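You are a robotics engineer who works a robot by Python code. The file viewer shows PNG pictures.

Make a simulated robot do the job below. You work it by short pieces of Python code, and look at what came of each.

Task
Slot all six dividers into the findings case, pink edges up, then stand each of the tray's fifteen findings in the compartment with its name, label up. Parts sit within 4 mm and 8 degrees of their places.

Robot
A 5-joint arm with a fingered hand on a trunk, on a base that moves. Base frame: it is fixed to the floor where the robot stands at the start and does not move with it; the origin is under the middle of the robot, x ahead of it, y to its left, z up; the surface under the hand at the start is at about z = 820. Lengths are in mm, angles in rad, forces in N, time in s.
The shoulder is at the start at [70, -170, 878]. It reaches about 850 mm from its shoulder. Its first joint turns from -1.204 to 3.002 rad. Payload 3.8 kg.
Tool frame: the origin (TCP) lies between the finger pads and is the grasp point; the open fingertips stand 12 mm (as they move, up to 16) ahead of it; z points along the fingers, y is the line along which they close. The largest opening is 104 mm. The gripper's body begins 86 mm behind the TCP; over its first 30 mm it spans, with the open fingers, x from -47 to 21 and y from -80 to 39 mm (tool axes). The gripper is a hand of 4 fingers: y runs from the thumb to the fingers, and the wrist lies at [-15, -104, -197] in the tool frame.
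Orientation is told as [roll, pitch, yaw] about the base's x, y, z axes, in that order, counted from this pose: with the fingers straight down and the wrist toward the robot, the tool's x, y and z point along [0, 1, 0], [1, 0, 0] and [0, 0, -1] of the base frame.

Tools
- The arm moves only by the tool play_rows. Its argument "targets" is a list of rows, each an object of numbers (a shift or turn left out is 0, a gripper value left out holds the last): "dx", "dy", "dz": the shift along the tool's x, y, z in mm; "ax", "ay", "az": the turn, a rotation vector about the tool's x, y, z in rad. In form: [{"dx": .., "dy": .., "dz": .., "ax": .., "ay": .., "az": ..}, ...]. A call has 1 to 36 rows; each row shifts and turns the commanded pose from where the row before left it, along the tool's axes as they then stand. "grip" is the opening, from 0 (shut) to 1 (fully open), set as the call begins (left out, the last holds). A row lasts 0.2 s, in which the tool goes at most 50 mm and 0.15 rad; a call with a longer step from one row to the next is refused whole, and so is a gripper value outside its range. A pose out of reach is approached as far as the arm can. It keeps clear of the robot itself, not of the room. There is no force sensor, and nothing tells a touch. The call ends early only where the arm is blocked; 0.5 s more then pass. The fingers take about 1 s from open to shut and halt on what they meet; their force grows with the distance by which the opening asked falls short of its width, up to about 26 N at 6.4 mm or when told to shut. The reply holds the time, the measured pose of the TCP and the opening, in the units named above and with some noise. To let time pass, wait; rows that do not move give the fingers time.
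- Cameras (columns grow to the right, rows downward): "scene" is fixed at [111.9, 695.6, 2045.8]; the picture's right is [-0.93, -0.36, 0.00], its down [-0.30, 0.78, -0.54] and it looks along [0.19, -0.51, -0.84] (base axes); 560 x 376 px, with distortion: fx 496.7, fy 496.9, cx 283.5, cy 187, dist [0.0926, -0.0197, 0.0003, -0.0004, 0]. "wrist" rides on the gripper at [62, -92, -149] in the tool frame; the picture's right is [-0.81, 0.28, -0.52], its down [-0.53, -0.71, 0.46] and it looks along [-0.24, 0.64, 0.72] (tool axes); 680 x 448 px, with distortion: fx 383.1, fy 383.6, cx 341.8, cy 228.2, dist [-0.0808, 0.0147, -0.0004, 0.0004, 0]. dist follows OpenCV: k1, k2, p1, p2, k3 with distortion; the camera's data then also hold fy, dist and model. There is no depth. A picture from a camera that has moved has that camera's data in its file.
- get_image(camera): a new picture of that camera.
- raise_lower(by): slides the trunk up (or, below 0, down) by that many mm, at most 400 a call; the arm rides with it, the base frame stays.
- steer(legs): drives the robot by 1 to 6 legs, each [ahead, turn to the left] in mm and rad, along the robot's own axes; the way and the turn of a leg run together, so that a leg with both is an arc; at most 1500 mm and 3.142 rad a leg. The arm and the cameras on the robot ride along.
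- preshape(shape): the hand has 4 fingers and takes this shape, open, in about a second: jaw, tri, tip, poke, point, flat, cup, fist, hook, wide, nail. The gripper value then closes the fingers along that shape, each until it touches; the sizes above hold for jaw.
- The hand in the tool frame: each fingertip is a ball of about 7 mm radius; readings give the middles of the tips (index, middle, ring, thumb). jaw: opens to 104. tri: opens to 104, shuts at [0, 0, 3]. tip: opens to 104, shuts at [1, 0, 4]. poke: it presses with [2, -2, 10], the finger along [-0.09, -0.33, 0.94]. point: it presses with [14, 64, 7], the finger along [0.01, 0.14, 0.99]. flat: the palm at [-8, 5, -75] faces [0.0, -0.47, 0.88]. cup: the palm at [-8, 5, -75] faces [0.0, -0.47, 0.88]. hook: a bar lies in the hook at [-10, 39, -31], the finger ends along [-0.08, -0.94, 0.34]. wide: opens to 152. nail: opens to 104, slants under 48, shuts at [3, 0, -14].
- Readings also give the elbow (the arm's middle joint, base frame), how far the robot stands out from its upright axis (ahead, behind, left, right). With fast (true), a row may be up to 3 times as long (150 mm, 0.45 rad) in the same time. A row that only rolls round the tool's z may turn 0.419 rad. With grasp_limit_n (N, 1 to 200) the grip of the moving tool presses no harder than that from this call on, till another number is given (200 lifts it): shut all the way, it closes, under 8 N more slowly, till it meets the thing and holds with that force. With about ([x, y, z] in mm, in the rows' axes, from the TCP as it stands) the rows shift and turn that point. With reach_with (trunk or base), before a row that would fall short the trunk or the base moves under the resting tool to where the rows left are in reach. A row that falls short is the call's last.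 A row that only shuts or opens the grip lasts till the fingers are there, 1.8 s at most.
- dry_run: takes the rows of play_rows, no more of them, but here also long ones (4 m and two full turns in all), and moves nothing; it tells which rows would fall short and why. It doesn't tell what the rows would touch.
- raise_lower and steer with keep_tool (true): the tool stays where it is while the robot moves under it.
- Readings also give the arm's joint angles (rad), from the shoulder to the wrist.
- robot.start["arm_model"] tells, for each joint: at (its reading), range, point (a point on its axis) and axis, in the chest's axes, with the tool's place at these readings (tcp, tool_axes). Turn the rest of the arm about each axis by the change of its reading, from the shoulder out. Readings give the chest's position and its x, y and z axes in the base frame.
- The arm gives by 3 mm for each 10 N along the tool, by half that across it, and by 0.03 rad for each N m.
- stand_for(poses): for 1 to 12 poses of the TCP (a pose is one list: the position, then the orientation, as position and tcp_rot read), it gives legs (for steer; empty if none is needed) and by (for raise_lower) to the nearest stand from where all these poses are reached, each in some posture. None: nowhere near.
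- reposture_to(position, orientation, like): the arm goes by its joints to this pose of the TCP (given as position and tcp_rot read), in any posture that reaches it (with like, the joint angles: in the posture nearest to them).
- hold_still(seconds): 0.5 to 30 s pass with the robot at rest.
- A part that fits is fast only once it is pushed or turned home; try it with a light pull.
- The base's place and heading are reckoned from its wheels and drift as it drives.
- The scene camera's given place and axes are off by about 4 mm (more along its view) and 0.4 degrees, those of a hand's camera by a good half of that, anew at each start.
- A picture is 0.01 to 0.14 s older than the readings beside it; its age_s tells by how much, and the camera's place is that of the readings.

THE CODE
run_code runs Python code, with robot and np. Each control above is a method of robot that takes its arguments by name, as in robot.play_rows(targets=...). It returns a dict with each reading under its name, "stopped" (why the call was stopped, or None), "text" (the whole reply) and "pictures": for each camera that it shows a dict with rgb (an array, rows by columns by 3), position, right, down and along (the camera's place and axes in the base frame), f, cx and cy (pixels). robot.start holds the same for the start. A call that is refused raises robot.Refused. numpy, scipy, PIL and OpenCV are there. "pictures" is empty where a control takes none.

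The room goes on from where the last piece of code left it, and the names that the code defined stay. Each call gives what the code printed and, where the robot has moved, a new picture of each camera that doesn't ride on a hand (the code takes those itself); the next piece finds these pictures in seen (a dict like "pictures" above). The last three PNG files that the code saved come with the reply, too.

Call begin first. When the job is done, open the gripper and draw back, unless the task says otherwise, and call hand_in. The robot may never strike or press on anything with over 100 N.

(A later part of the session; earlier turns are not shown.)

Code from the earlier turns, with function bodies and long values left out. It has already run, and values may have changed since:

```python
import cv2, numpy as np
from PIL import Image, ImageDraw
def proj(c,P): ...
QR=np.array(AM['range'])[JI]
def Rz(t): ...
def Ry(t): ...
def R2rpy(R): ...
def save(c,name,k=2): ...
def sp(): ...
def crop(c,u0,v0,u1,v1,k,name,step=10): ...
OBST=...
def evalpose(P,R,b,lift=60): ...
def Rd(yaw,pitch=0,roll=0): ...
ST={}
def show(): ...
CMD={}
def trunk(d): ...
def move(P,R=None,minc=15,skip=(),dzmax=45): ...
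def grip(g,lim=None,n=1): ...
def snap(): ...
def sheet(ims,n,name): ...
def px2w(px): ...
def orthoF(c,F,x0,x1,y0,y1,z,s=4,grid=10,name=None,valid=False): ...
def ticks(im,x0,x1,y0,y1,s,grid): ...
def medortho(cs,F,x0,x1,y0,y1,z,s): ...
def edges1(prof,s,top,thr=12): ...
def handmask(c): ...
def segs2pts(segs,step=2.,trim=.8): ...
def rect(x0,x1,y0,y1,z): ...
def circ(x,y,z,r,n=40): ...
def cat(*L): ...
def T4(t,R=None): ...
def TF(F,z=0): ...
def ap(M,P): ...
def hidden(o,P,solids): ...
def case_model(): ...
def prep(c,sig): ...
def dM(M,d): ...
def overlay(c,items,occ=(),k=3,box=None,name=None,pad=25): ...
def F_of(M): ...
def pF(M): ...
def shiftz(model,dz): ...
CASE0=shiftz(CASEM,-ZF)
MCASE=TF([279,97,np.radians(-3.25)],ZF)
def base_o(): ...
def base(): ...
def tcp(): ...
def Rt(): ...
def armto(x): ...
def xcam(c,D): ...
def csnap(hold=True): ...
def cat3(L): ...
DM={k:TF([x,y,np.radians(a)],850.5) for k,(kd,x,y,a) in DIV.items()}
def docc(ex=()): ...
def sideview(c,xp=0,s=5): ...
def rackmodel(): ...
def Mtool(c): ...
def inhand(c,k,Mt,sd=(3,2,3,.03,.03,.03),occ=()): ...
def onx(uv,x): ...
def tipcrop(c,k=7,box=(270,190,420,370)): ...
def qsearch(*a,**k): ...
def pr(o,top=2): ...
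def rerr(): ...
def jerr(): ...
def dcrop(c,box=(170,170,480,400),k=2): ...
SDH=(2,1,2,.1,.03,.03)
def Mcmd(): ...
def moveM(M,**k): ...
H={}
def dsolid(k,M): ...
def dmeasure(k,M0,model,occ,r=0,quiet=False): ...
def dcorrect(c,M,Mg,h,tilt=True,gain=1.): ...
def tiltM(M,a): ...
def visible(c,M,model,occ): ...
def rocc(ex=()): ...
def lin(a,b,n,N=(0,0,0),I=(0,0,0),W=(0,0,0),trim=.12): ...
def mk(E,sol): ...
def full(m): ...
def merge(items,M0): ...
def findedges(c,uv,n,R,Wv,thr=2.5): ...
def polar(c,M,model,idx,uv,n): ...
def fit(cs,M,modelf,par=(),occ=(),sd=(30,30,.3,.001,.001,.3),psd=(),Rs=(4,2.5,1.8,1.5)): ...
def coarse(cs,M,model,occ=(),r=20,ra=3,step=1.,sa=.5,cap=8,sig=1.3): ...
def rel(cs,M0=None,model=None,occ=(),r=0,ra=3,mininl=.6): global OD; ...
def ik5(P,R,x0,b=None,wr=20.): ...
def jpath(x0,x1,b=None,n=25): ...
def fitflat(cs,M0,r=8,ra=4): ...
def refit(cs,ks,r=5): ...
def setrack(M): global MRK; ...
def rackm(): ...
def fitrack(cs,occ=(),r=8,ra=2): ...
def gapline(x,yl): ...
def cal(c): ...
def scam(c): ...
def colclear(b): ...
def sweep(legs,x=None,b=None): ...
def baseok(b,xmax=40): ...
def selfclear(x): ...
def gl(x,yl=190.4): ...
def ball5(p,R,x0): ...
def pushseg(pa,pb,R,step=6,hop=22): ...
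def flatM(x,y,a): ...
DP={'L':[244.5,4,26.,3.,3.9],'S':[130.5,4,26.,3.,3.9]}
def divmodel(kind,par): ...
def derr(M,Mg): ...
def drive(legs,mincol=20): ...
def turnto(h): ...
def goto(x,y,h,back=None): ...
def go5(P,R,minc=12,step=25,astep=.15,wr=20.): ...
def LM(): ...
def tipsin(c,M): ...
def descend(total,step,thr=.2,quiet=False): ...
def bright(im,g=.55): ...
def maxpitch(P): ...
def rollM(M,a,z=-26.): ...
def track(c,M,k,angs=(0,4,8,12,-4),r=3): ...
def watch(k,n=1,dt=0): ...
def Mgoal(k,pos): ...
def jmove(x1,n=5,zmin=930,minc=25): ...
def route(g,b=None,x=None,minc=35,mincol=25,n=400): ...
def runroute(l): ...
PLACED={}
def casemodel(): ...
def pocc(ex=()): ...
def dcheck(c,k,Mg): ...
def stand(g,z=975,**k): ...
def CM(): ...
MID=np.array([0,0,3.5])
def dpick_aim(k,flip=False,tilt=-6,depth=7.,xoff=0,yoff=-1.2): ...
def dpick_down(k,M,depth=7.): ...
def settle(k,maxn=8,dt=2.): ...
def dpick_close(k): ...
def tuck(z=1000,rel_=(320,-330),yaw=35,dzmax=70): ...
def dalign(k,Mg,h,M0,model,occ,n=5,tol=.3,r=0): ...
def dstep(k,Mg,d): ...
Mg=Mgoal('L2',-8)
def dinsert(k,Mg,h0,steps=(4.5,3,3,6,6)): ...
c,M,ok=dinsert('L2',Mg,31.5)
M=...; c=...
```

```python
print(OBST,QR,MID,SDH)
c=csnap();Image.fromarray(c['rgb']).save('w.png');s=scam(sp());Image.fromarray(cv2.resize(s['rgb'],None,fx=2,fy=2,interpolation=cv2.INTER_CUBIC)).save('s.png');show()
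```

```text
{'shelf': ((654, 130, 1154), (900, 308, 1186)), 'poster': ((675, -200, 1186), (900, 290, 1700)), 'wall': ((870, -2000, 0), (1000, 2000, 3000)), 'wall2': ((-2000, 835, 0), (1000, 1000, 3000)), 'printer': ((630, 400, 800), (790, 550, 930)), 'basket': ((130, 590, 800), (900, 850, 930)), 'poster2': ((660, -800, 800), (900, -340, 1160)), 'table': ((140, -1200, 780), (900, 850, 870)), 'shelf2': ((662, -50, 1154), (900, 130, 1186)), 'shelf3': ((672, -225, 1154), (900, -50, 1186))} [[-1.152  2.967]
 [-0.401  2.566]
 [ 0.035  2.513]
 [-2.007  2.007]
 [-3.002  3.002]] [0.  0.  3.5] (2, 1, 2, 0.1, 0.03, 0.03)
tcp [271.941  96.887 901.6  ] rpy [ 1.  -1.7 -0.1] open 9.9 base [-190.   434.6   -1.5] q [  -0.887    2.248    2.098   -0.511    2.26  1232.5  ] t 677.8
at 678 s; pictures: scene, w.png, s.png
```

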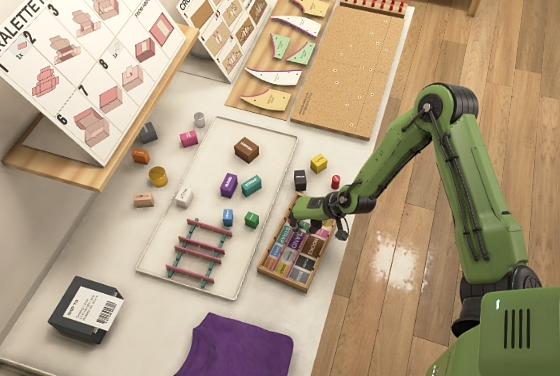

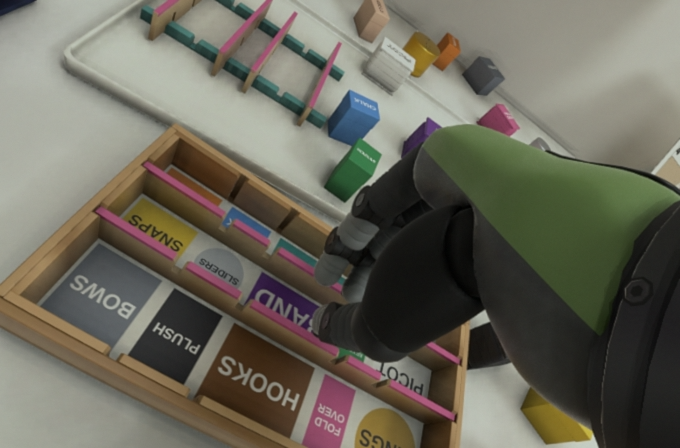

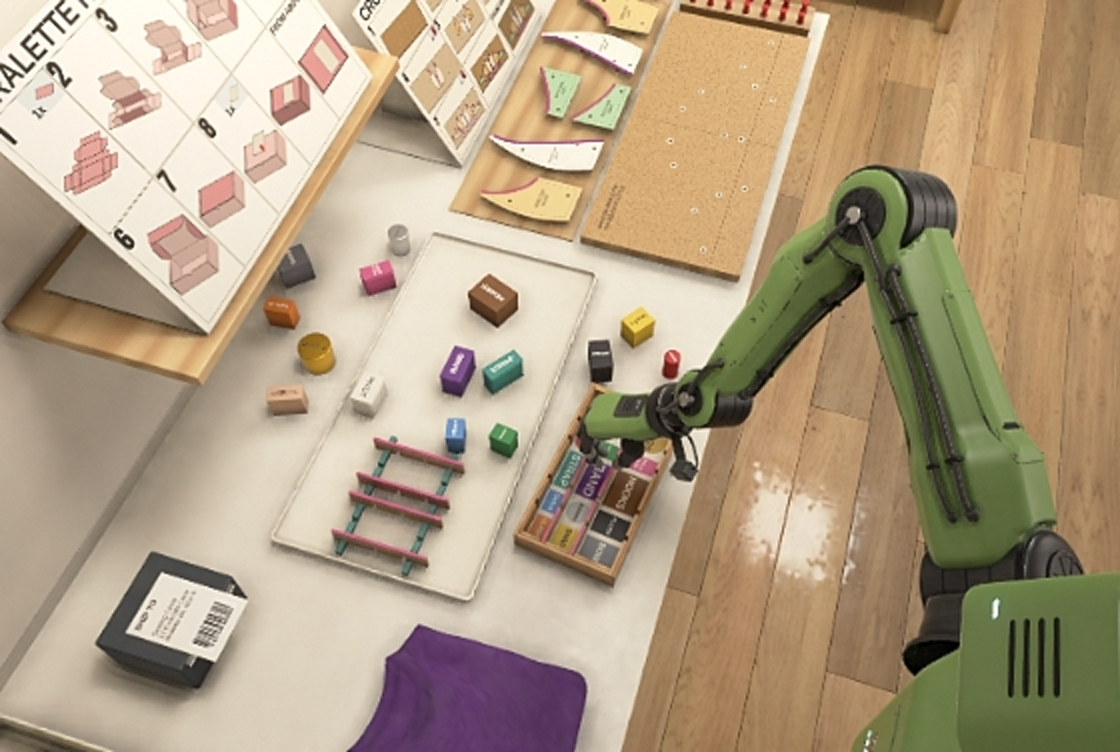

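```python
print(ST['fingertips'],DP)
for k in DM: print(k,pF(DM[k]))
def pickpose(k,flip=False,tilt=-6,depth=7.,xoff=0,yoff=-1.2):
    f=F_of(DM[k]);yaw=np.degrees(f[2])%180+90-(180 if flip else 0);R=Rd(yaw,tilt)
    G=ap(DM[k],[xoff,0,0])[0];G[2]=854-depth;G+=Rz(np.radians(yaw))@[yoff,0,0];return G-R@MID,R
def placepose(k,pos,P,R):
    Mt=np.linalg.inv(T4(P,R))@DM[k];M=Mgoal(k,pos)@np.linalg.inv(Mt);return M[:3,3],M[:3,:3]
a=pickpose('S2',tilt=0,xoff=10,yoff=0);b=placepose('S2',-65,*a);print(a[0],b[0],R2rpy(a[1]),R2rpy(b[1]))
o=qsearch([a,b],n=12000,hr=(10,130));pr(o,5)
o1=qsearch([a],n=4000,hr=(0,130));pr(o1,4)
o2=qsearch([b],n=4000,hr=(0,130));pr(o2,4)
```

```text
[[9.4, 12.4, 4.3], [-8.3, 10.7, 3.9], [-25.5, -7.0, -55.7], [0.7, -11.2, 3.8]] {'L': [244.5, 4, 26.0, 3.0, 3.9], 'S': [130.5, 4, 26.0, 3.0, 3.9]}
S1 [ 512.22  294.21  854.   -176.52]
S2 [518.81 238.61 854.     3.48]
S3 [ 520.63  210.62  854.   -176.52]
S4 [524.37 154.65 854.     3.48]
[528.79  239.214 850.5  ] [285.299  31.538 850.152] [0.    0.    1.632] [0.    0.    1.514]
  2.55 n=255 [-103. -162.   85.] [  -0.9     1.87    1.17    0.49    1.75 1180.05] m0.25 c59 [1.4 4.5 4.7] | [  -0.94    0.94    1.92   -0.32    0.92 1388.58] m0.21 c122 [1.  6.8 4.4]
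  2.55 n=255 [-136. -116.   84.] [  -0.91    1.8     1.08    0.59    1.67 1187.9 ] m0.24 c59 [1.5 4.9 4.9] | [  -0.95    0.89    1.72   -0.11    0.85 1422.2 ] m0.20 c122 [0.7 6.4 3.9]
  2.52 n=255 [-140.  -45.   77.] [  -0.9     1.82    1.18    0.57    1.59 1193.81] m0.25 c59 [1.3 4.5 4.6] | [  -1.01    0.93    1.73   -0.03    0.79 1415.51] m0.14 c122 [0.6 4.8 3.8]
  2.52 n=255 [-110. -180.   86.] [  -0.9     1.89    1.1     0.55    1.79 1162.68] m0.25 c59 [1.5 5.2 5.1] | [  -0.93    0.99    1.91   -0.34    0.98 1382.64] m0.22 c122 [1.  6.5 4.5]
  2.51 n=255 [-110. -128.   80.] [  -0.89    1.91    1.22    0.49    1.73 1172.12] m0.26 c59 [1.4 4.6 4.7] | [  -0.97    0.99    1.95   -0.29    0.9  1380.59] m0.18 c122 [0.9 5.4 4.3]
  3.01 n=689 [ 18. -37.  72.] [  -0.9     1.84    1.83   -0.03    1.55 1241.15] m0.26 c55 [0.9 1.  3.7]
  2.98 n=689 [28. 89. 57.] [  -0.9     1.89    1.97   -0.01    1.38 1234.97] m0.25 c55 [0.9 0.8 3.9]
  2.97 n=689 [-25.  64.  62.] [  -0.9     1.85    1.75    0.15    1.41 1239.54] m0.25 c59 [0.9 1.6 3.5]
  2.96 n=689 [-15.  64.  62.] [  -0.91    1.84    1.79    0.11    1.4  1245.16] m0.24 c59 [0.9 1.4 3.5]
  3.01 n=1102 [-237. -252.   75.] [  -0.91    1.77    1.8    -0.1     1.61 1257.86] m0.24 c122 [0.8 0.6 3.7]
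  3.01 n=1102 [-257. -196.   67.] [  -0.9     1.84    1.81   -0.03    1.57 1240.03] m0.26 c122 [0.9 1.  3.6]
  3.00 n=1102 [-229. -291.   79.] [  -0.91    1.76    1.77   -0.13    1.66 1258.81] m0.24 c122 [0.8 0.6 3.8]
  3.00 n=1102 [-210. -258.   76.] [  -0.91    1.75    1.88   -0.2     1.61 1261.07] m0.24 c122 [0.8 0.4 4.1]
at 678 s; pictures: none, as the robot has not moved
```

```python
g=(-120,-130,83)
for P,R in (a,b):
    e=evalpose(P,R,(g[0],g[1],np.radians(g[2])));print(e[1].round(2),e[2:])
print(colclear(np.array([g[0],g[1],np.radians(g[2])])))
tuck(985);show()
l=route(g,minc=60);print(np.round(l,2),sweep(l))
```

```text
[  -0.9     1.85    1.15    0.53    1.7  1182.48] (np.float64(0.25033924277990527), np.float64(58.691506148053264), np.float64(197.3978345059698), (np.float64(1.391234764267907), np.float64(4.626647481608225), np.float64(4.747199986654787)))
[  -0.96    0.93    1.84   -0.22    0.88 1402.32] (np.float64(0.19649710459478187), np.float64(122.4884049197633), np.float64(142.97839323005903), (np.float64(0.8353700695920974), np.float64(6.159892959995253), np.float64(4.126000007697029)))
163.632233971168
tcp [121.643  95.459 983.9  ] rpy [ 0.2  0.  35.2] open 9.9 base [-190.   434.5   -1.5] q [  -0.995    1.639    2.056   -0.131    1.131 1420.7  ] t 685.8
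[[   0.      1.33]
 [-133.09    0.  ]
 [   0.      0.51]
 [-448.79    0.  ]
 [   0.     -0.36]] (np.float64(72.01054394129198), np.float64(65.50209256937552), array([-120.   , -130.   ,    1.449]))
at 686 s; pictures: scene
```

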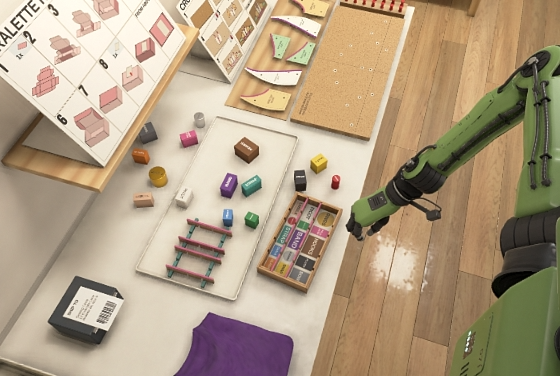

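```python
runroute(l);show()
move(b[0]+[0,0,110],b[1],dzmax=70);c=csnap();save(c,'w.png',1.5)
c=rel([c],MCASE,CM(),r=25,ra=3)[0];overlay(c,[(MCASE,CM())],k=2,name='o.png');show()
```

```text
tcp [253.408 146.42  983.9  ] rpy [  0.1   0.1 119.5] open 9.9 base [-114.8 -131.4   82.9] q [  -0.995    1.641    2.054   -0.129    1.136 1420.   ] t 698.6
Traceback (most recent call last):
  File "code99", line 2, in <module>
    move(b[0]+[0,0,110],b[1],dzmax=70);c=csnap();save(c,'w.png',1.5)
    ~~~~^^^^^^^^^^^^^^^^^^^^^^^^^^^^^^
  File "code14", line 58, in move
    way=plan(P,R,dzmax=dzmax); c,zmin=checkway(way,skip=skip)
  File "code14", line 38, in plan
    if e>.3 or np.abs(x[:5]-xs[-1][:5]).max()>.3: raise RuntimeError('no path at t=%.2f e=%.1f %s'%(t,e,x))
                                                  ^^^^^^^^^^^^^^^^^^^^^^^^^^^^^^^^^^^^^^^^^^^^^^^^^^^^^^^^^
RuntimeError: no path at t=0.86 e=5.6 [  -0.982    1.033    1.926   -0.254    0.915 1486.   ]
at 699 s; pictures: scene
```

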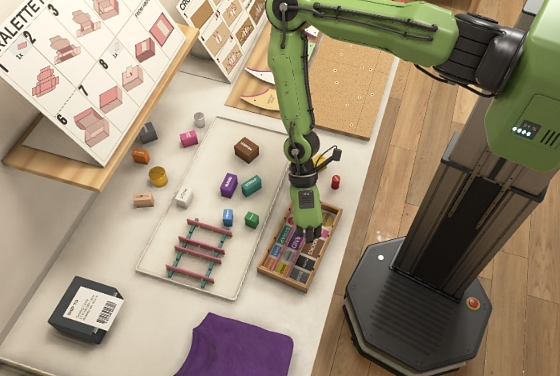

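```python
move(b[0]+[0,30,75],b[1],dzmax=70);c=csnap();save(c,'w.png',1.5)
c=rel([c],MCASE,CM(),r=25,ra=3)[0];overlay(c,[(MCASE,CM())],k=2,name='o.png');show()
```

```text
rel [7.24 8.27 1.07 1.4 ] score 0.88 926 0.86 0.23
tcp [277.119  52.462 925.2  ] rpy [ 0.   0.1 88.5] open 9.9 base [-127.  -131.2   81.5] q [  -0.953    1.038    1.951   -0.333    0.983 1447.8  ] t 703.4
at 703 s; pictures: scene, w.png, o.png
```

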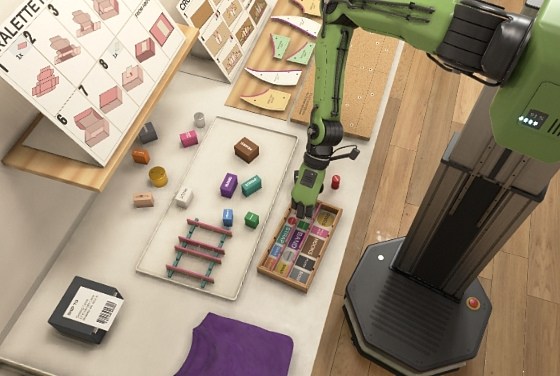

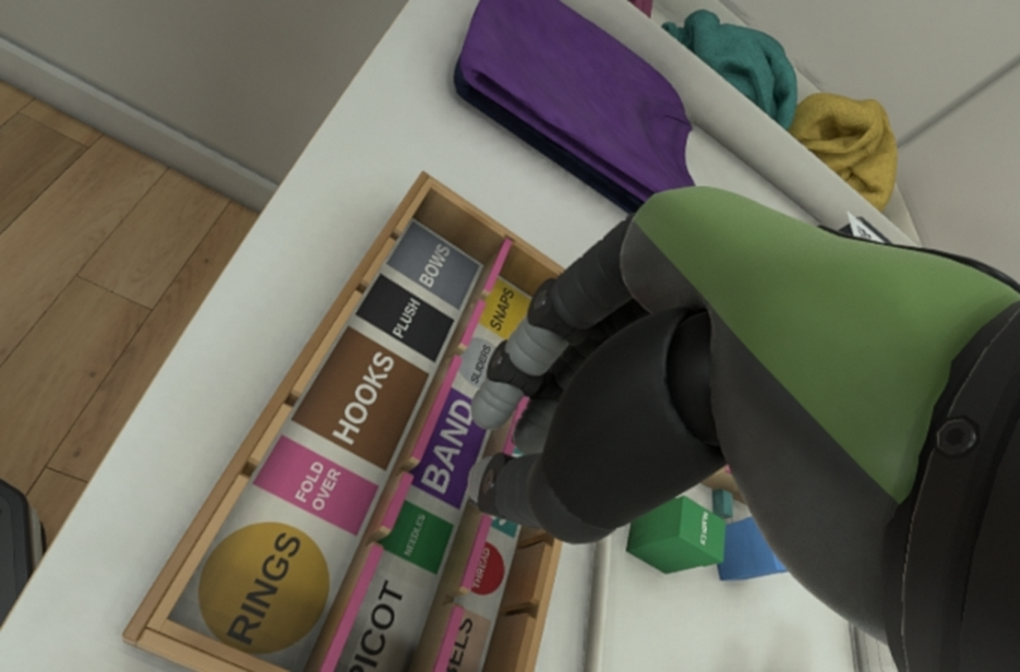

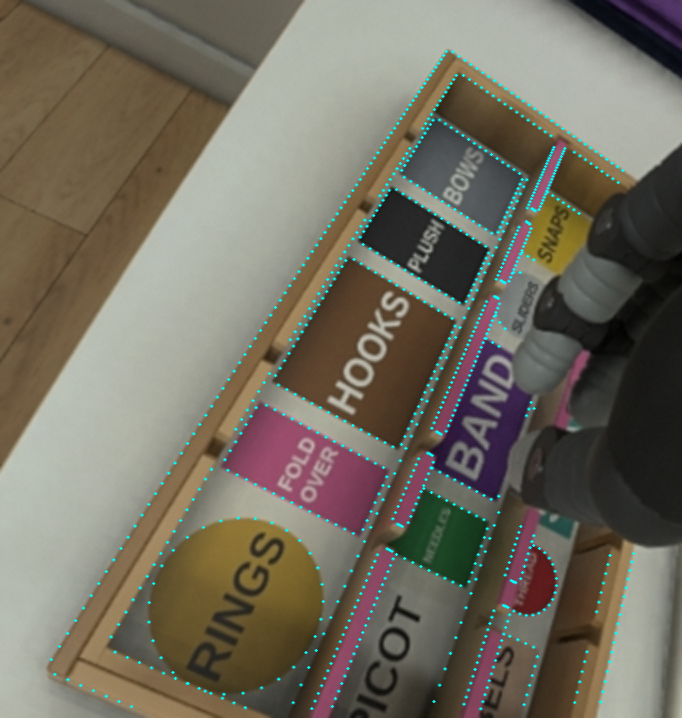

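```python
a=pickpose('S2',tilt=0,xoff=12,yoff=0)
move(a[0]+[0,0,85],a[1],dzmax=60);c=csnap();setrack(TF(F_of(fitrack([c],r=8,ra=2)),854))
c,M=dpick_aim('S2',False,0,8.,12,0)
overlay(c,[(DM[k],divmodel(k[0],DP[k[0]])) for k in DM],k=2,name='o.png');save(c,'w.png',1.5);show()
```

```text
rack [519.89 226.66 854.34   0.31] 0.85 0.72 546
rack [520.08 225.83 854.11   0.27] 0.83 0.7 479
 own [-1.49  0.08  0.05 -0.09] 0.73 145
rack [520.75 225.7  854.08   0.16] 0.86 0.75 439
 own [-1.53  0.16 -0.01  0.07] 0.84 107
 aim error [-0.07  0.25  0.  ]
 tips [[3.5, 9.9, 10.0], [21.1, 9.5, 8.8], [11.8, -11.2, 10.1]]
tcp [530.621 237.698 866.9  ] rpy [ 0.1 -0.1 96.5] open 6.5 base [-126.9 -131.5   81.6] q [  -0.892    1.897    1.129    0.574    1.733 1178.6  ] t 720.7
at 721 s; pictures: scene, o.png, w.png
```

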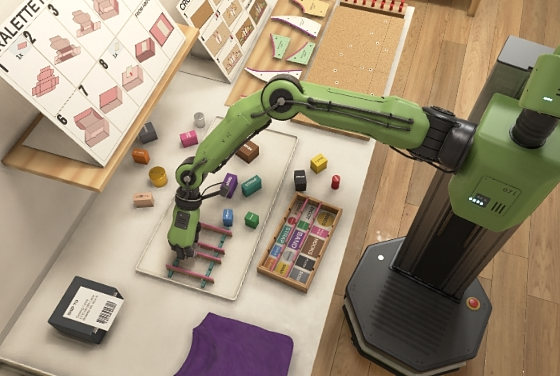

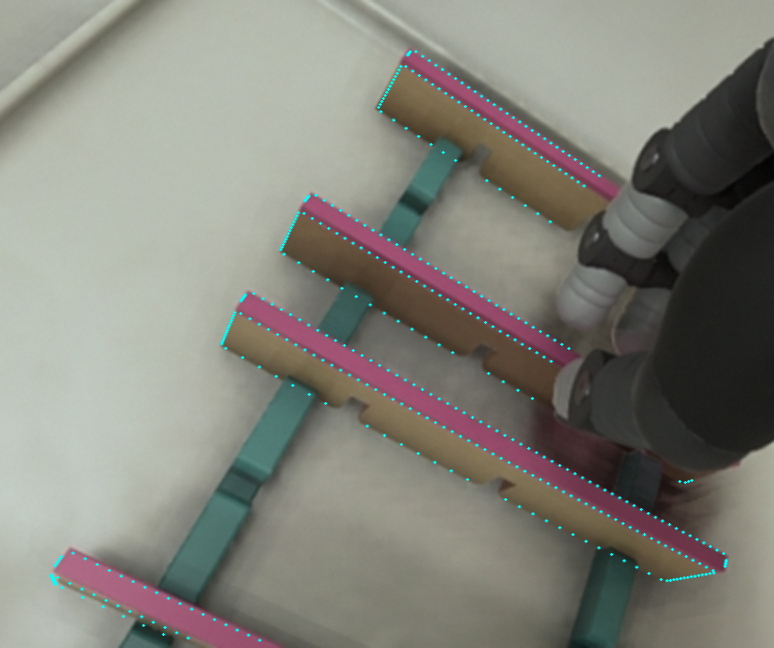

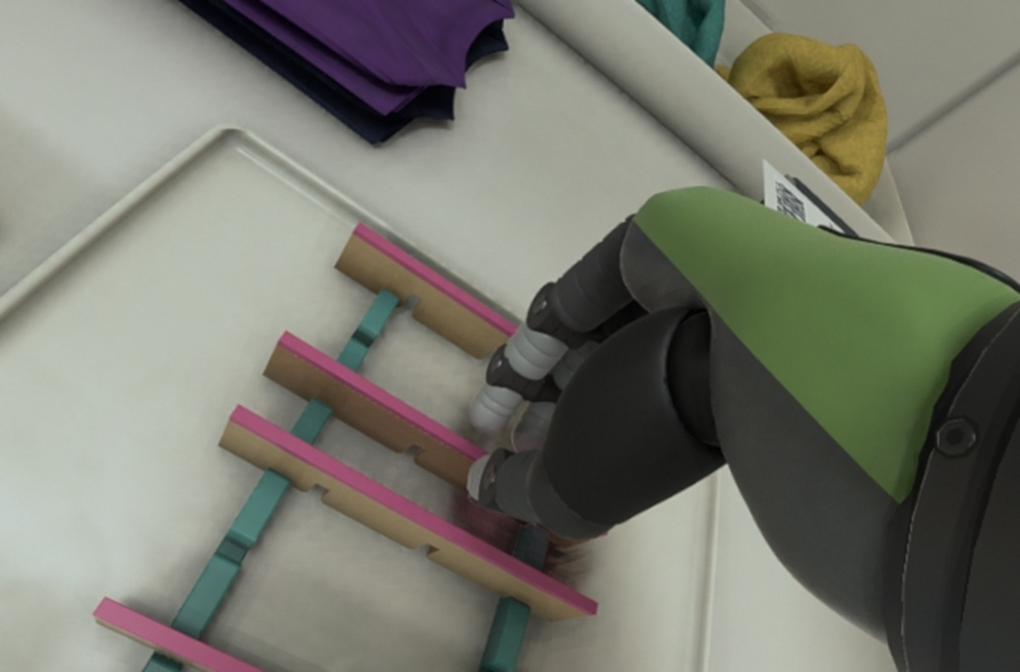

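```python
move(CMD['P']+[0,.8,0],CMD['R']);c=dpick_down('S2',M);im1=c['rgb'].copy()
c,M=dpick_close('S2');sheet([im1,c['rgb']],2,'w.png');overlay(c,[(M,divmodel('S',DP['S']))],k=2,name='o.png');show()
```

```text
z 853.0 dz -0.3 [0. 0. 0.]
  z 849.5 dz -0.1 [ 0.   -0.   -0.11]
 tips [[3.5, 11.1, -8.3], [21.1, 10.6, -9.5], [11.7, -10.0, -8.2]] 0.99
in hand [11.79  0.77 -5.52] rot [ 4.43  0.14 -0.24] 92 0.99 0.1 [0.222 0.453 0.703]
     t 727.1 5.0 [[9.3, 7.4, 2.9], [-9.0, 8.3, 3.0], [-24.6, -4.7, -64.2], [-0.1, -7.7, 1.8]]
in hand [11.87  0.6  -5.32] rot [ 4.5  -0.99  0.35] 94 0.94 0.06 [0.234 0.432 0.677]
     t 744.3 5.2 [[8.0, 8.6, 2.7], [-9.3, 7.3, 3.4], [-24.6, -4.7, -64.2], [-0.8, -7.8, 1.9]]
in hand [11.93  0.85 -4.92] rot [ 5.09 -1.11  0.48] 94 0.97 0.05 [0.234 0.432 0.687]
     t 745.7 5.2 [[8.0, 8.6, 2.7], [-9.3, 7.3, 3.4], [-24.6, -4.7, -64.2], [-0.8, -7.8, 1.9]]
in hand [11.92  0.69 -5.07] rot [ 4.46 -1.14  0.53] 94 1.0 0.04 [0.232 0.424 0.664]
     t 747.2 5.2 [[8.0, 8.6, 2.7], [-9.3, 7.3, 3.4], [-24.6, -4.7, -64.2], [-0.8, -7.8, 1.9]]
tcp [530.646 240.1   884.2  ] rpy [ 0.  -0.1 96.6] open 5.2 base [-126.8 -132.    81.6] q [  -0.892    1.901    1.126    0.578    1.737 1195.2  ] t 747.2
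at 747 s; pictures: scene, w.png, o.png
```

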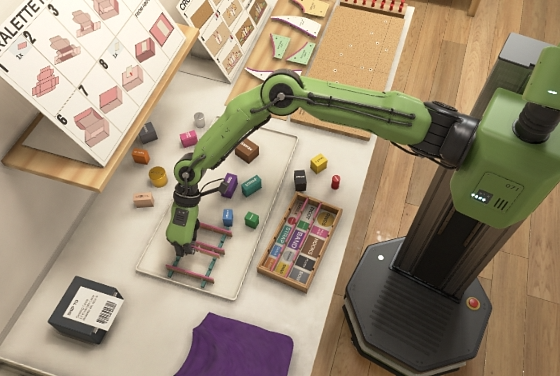

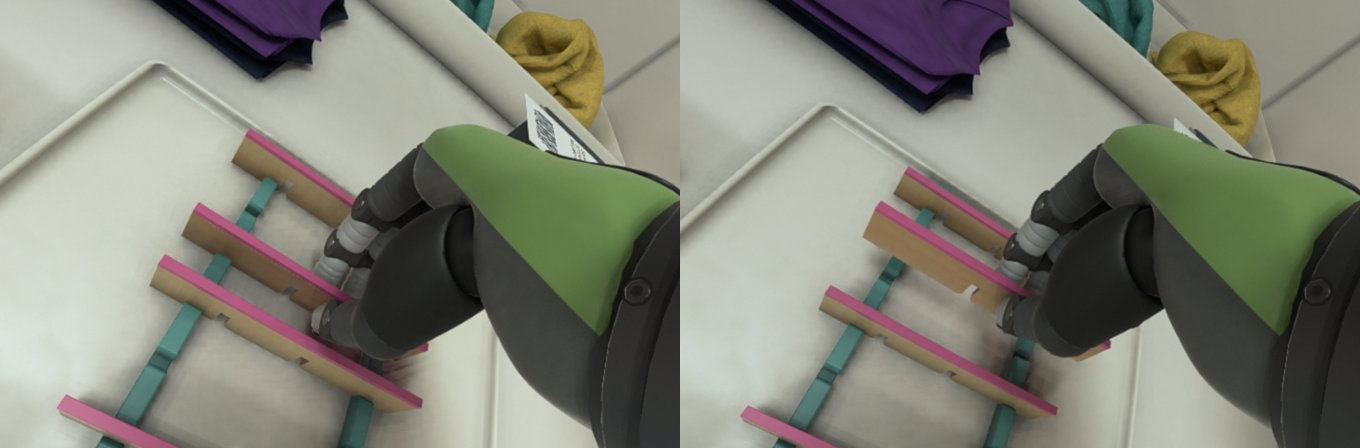

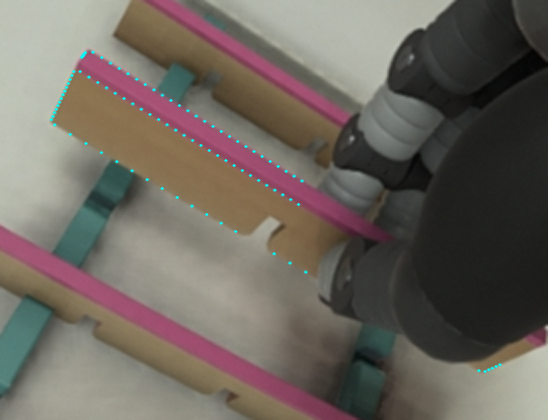

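```python
trunk(35);k='S2';Mg=Mgoal(k,-65)
moveM(T4([0,0,62])@Mg@np.linalg.inv(H['Mt']));c,M=dmeasure(k,MCASE,CM(),[],r=6);print(derr(M,Mg))
moveM(T4([0,0,40])@Mg@np.linalg.inv(H['Mt']))
c,M,ok=dalign(k,Mg,31.5,MCASE,CM(),[],n=7,tol=.35);print(ok)
overlay(c,[(M,divmodel('S',DP['S'])),(MCASE,CM())],occ=[dsolid(k,M)],k=3,name='o.png');save(c,'w.png',1.5);show()
```

```text
in hand [12.03 -0.32 -3.66] rot [ 2.39 -4.   -0.06] 101 0.97 0.09 [0.219 0.34  0.467]
rel [ 0.49 -0.17  0.45 -0.06] score 0.89 908 0.93 0.19
(array([ 0.382,  0.588, 59.855]), array([ 2.125, -2.755,  0.548]))
in hand [12.16 -0.18 -3.45] rot [ 2.86 -4.23  0.06] 100 0.92 0.12 [0.255 0.401 0.582]
rel [-0.54 -0.2   0.69  0.1 ] score 0.00 864 0.93 0.19
 err [-0.2  -0.06 38.94] rot [-0.17 -0.54 -0.19] worst y 0.28 open 4.9
in hand [12.46  0.05 -3.06] rot [ 3.1  -4.76  0.44] 100 0.94 0.12 [0.339 0.426 0.615]
rel [ 0.4   0.95  0.29 -0.02] score 0.00 873 0.92 0.19
 err [ 0.21 -0.16 31.39] rot [-0.55 -0.31 -0.21] worst y 0.40 open 4.9
True
tcp [287.311  31.599 880.6  ] rpy [ 4.5 -2.5 90. ] open 4.9 base [-127.3 -131.9   81.5] q [  -0.965    1.004    1.794   -0.077    0.974 1424.3  ] t 766.3
at 766 s; pictures: scene, o.png, w.png
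```

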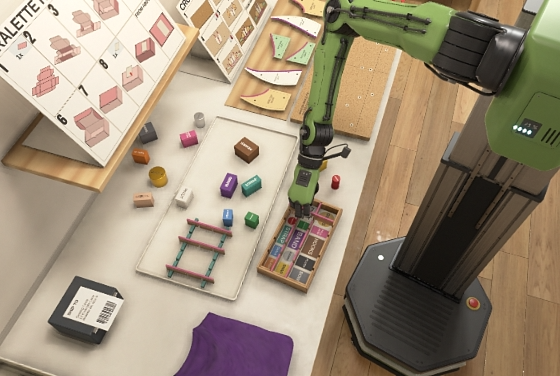

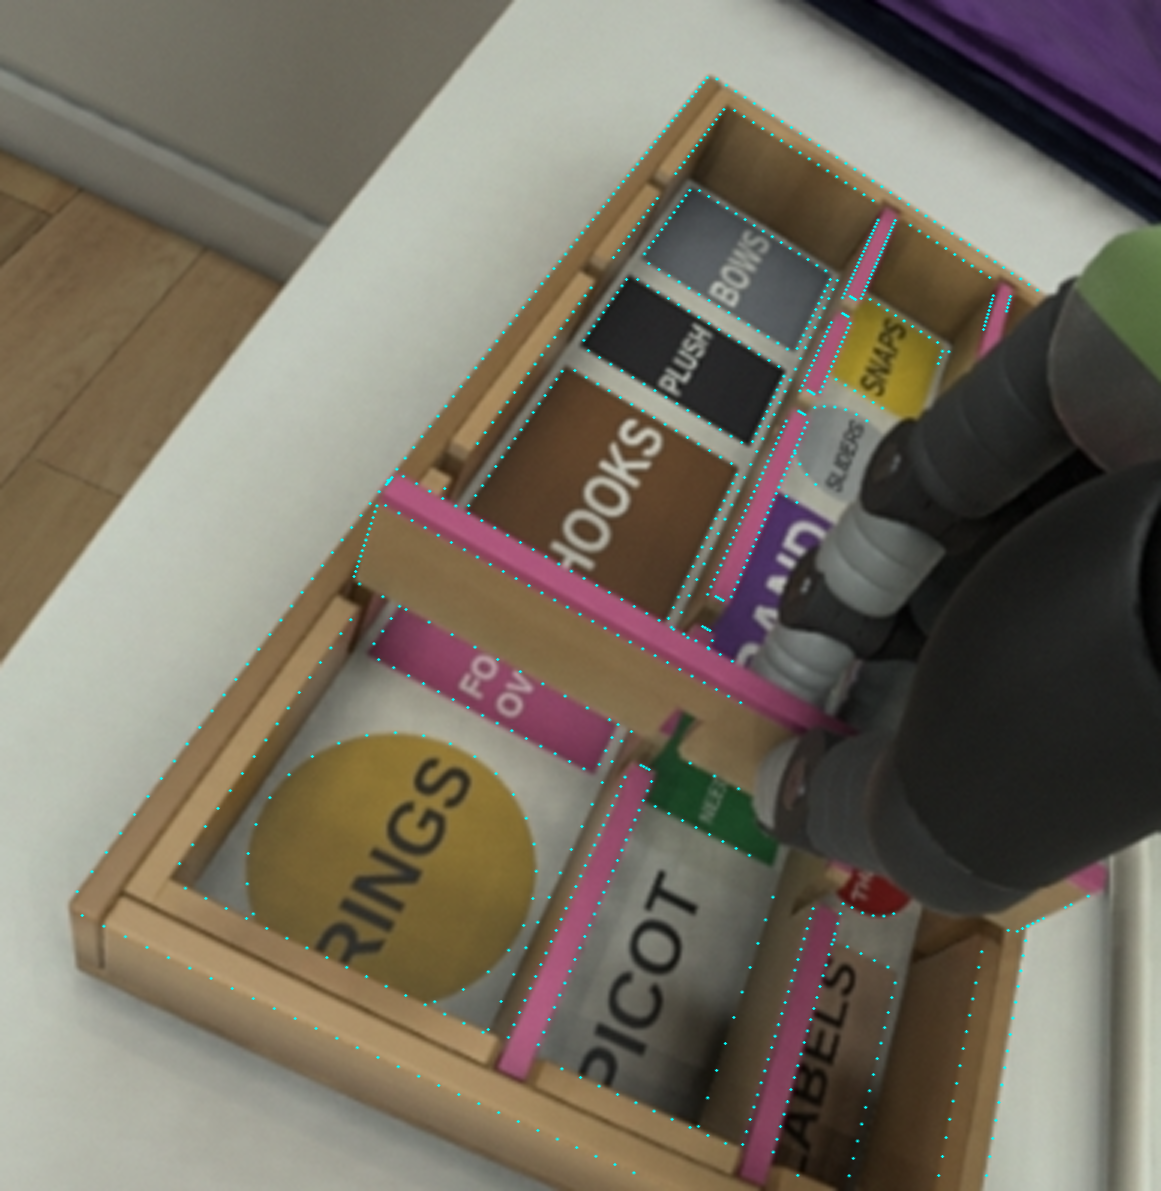

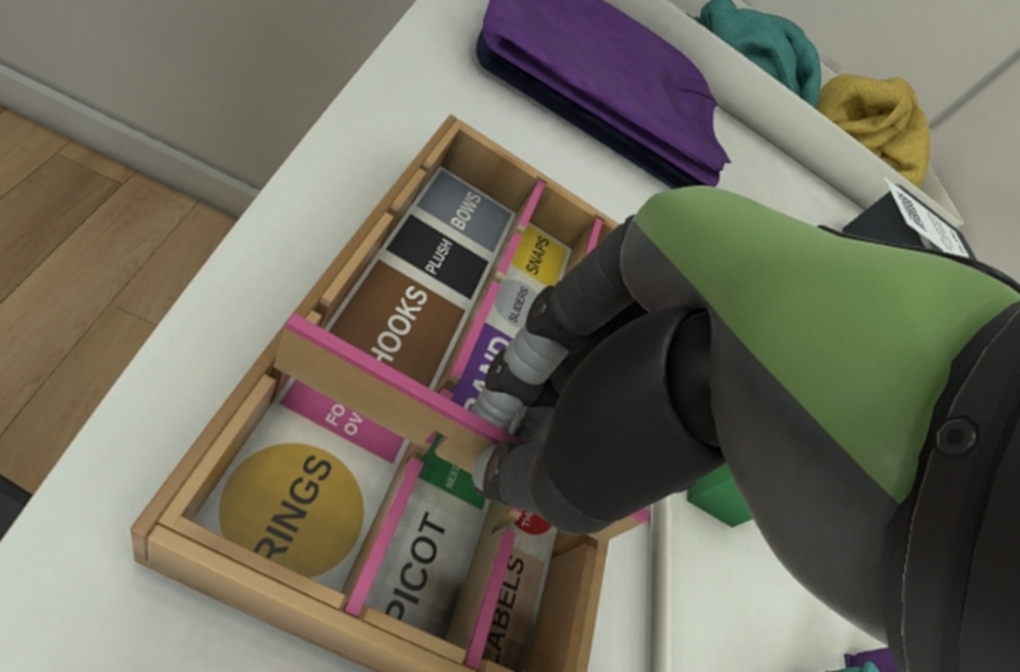

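```python
c,M,ok=dinsert(k,Mg,31.4);print(ok,tipsin(c,MCASE))
overlay(c,[(M,divmodel('S',DP['S'])),(MCASE,CM())],occ=[dsolid(k,M)],k=2,name='o.png');show()
```

```text
in hand [12.37  0.19 -2.87] rot [ 3.06 -4.76  0.5 ] 100 0.95 0.14 [0.283 0.384 0.561]
rel [ 0.38 -0.84  0.34 -0.01] score 0.00 878 0.92 0.2
  => err [ 0.44  0.07 26.83] rot [-0.53 -0.26 -0.26] hand [0.08 0.09 0.2 ]
in hand [12.42  0.25 -2.83] rot [ 4.55 -4.86  0.3 ] 102 0.94 0.12 [0.263 0.343 0.513]
rel [-0.8   0.37  0.47  0.03] score 0.00 872 0.93 0.2
  => err [ 0.11  0.15 23.73] rot [-2.12 -0.3   0.08] hand [-0.03  0.21  0.32]
in hand [12.39  0.14 -3.  ] rot [ 3.81 -4.75  0.2 ] 101 0.85 0.15 [0.283 0.376 0.585]
rel [ 0.03 -0.14  0.41 -0.01] score 0.00 895 0.93 0.2
  => err [ 0.23 -0.09 20.6 ] rot [-1.22 -0.36  0.06] hand [0.14 0.02 0.14]
in hand [12.29  0.55 -2.98] rot [ 6.52 -4.4   0.27] 103 0.86 0.06 [0.303 0.445 0.615]
rel [0.3  0.15 0.38 0.01] score 0.00 889 0.92 0.21
  => err [-0.01 -0.72 14.54] rot [-4.05  0.09  0.18] hand [0.08 0.03 0.37]
in hand [13.23  1.09 -4.15] rot [ 4.43 -6.43 -0.95] 88 0.84 0.15 [0.363 0.76  1.116]
rel [-0.11  0.16  1.41 -0.03] score 0.00 885 0.91 0.22
  => err [0.16 0.5  9.84] rot [-1.95 -1.93  1.29] hand [-0.03  0.21  0.32]
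blocked
False [[  2.9 -57.2  27.3]
 [ 20.7 -56.   27.5]
 [ 41.7 -71.7  92.4]
 [ 11.6 -72.4  28. ]]
tcp [287.588  31.487 859.7  ] rpy [ 4.8 -2.3 90. ] open 4.2 base [-127.1 -131.4   81.5] q [  -0.969    1.011    1.796   -0.079    0.981 1399.4  ] t 772.1
at 772 s; pictures: scene, o.png
```

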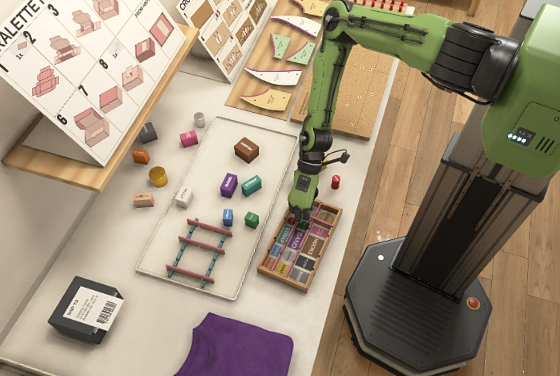

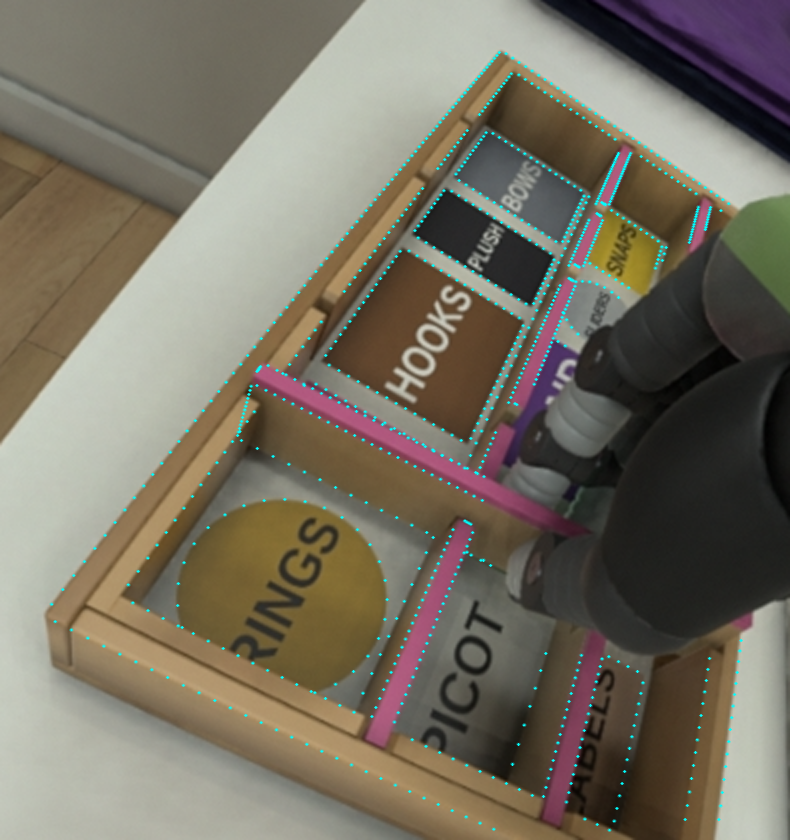

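```python
descend(4,2,thr=.35);grip(.075,n=3);trunk(15);trunk(35)
c,M=dcheck(csnap(),k,Mg);overlay(c,[(M,divmodel('S',DP['S']))],occ=pocc()+[(MCASE,*s) for s in CASE0[2]],k=3,name='o.png');save(c,'w.png',1.5)
```

```text
z 857.1 dz 0.5 [0.12 0.05 0.  ]
  z 855.1 dz -0.1 [ 0.05 -0.12 -0.06]
rel [ 0.63 -0.32  0.71  0.05] score 0.00 568 0.97 0.09
S2 sits [-1.51 -0.17  1.23] [-0.13  0.43  0.02] 0.17 123
at 777 s; pictures: scene, o.png, w.png
```

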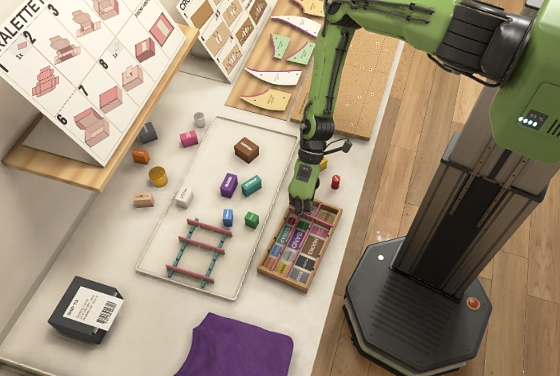

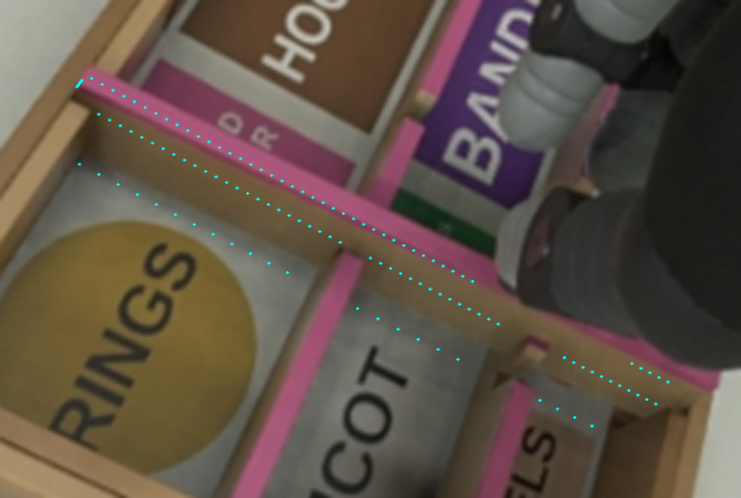

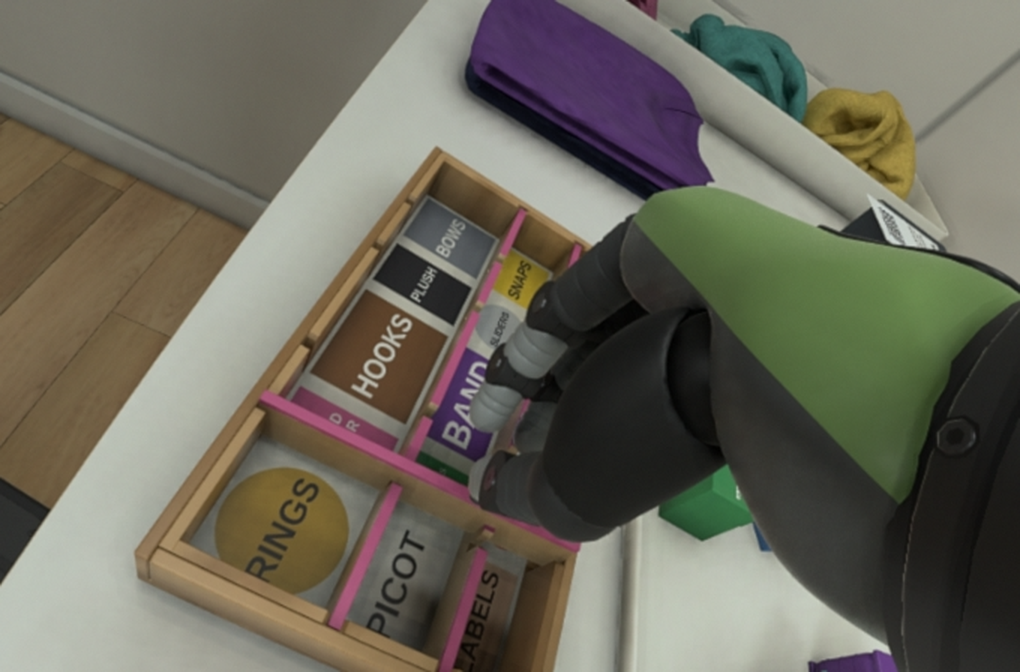

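```python
def dsit(c,k,Mg,zr=(0,22)):
    occ=pocc([k])+[(MCASE,*s) for s in CASE0[2]];mod=divmodel(k[0],DP[k[0]]);best=[]
    for z in np.arange(zr[0],zr[1],3.):
        for a in (-6,-3,0,3,6):
            if z-abs(np.radians(a))*65<-3: continue
            M0=Mg@T4([0,0,z],Ry(np.radians(a)))
            M,_,inf=fit([c],M0,mod,occ=occ,sd=(.7,.3,3,.01,.03,.003),Rs=(4,2.5,1.5));best.append((inf['inl'],M,inf))
    best.sort(key=lambda t:-t[0]);s,M,inf=best[0];print(k,'sits',*[a.round(2) for a in derr(M,Mg)],inf['inl'],inf['n']);return M
M=dsit(c,k,Mg);o1=overlay(c,[(M,divmodel('S',DP['S']))],occ=pocc()+[(MCASE,*s) for s in CASE0[2]],k=4,name='o.png')
crop(c,160,230,420,420,5,'w.png')
```

```text
S2 sits [ 0.68 -0.07 10.92] [-0.26 -3.71  0.07] 0.61 119
at 777 s; pictures: o.png, w.png
```

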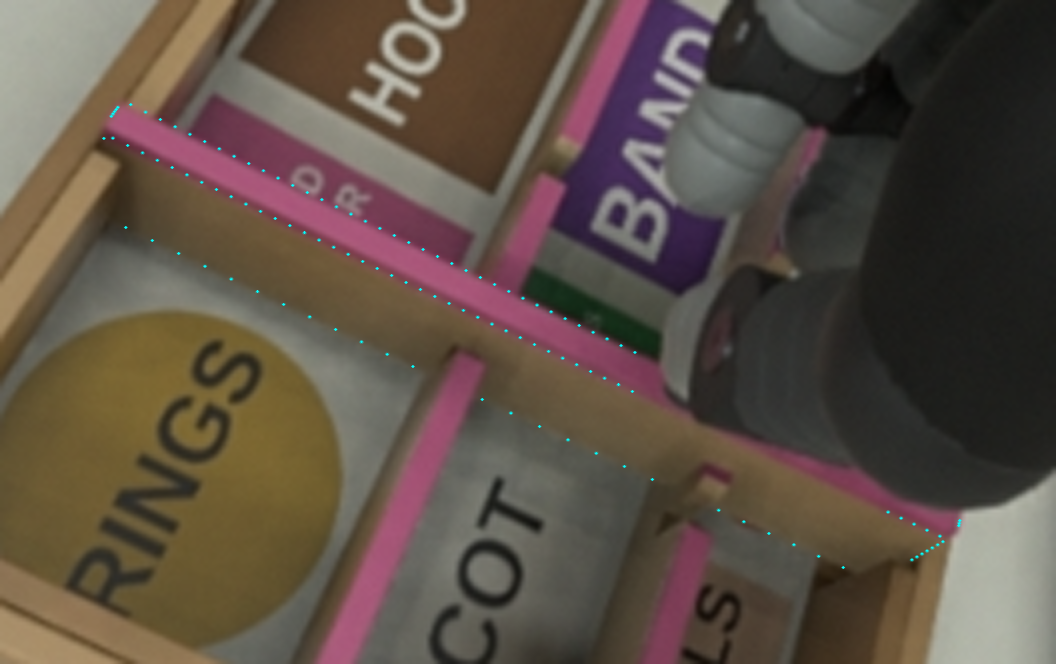

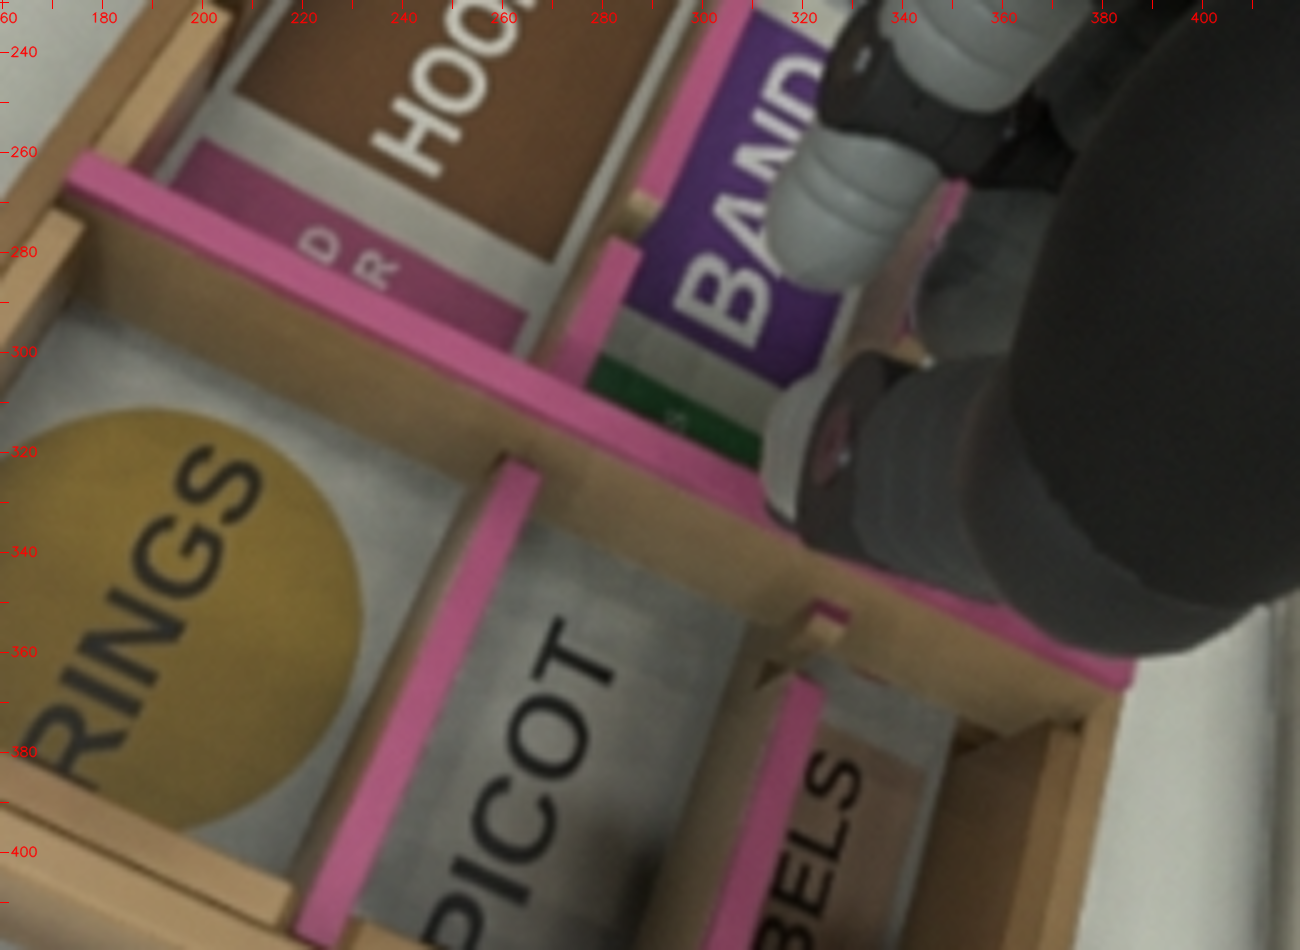

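```python
MS=M.copy()
P=ap(MCASE,[75,-60,0])[0];P[2]=900
move(P,Rd(87));c=csnap();c=rel([c],occ=pocc()+[dsolid(k,MS)])[0];save(c,'w.png',1.5);MS=dsit(c,k,Mg,(6,16))
u,v=proj(c,ap(MCASE,[12,-65,22]))[0].astype(int);crop(c,max(u-70,0),v-60,u+70,min(v+60,448),8,'o.png');cS=c
```

```text
rel [-0.16  0.37  0.89 -0.04] score 0.00 832 0.98 0.13
S2 sits [ 0.74  0.08 10.48] [-0.15 -4.2   0.01] 0.64 163
at 779 s; pictures: scene, w.png, o.png
```

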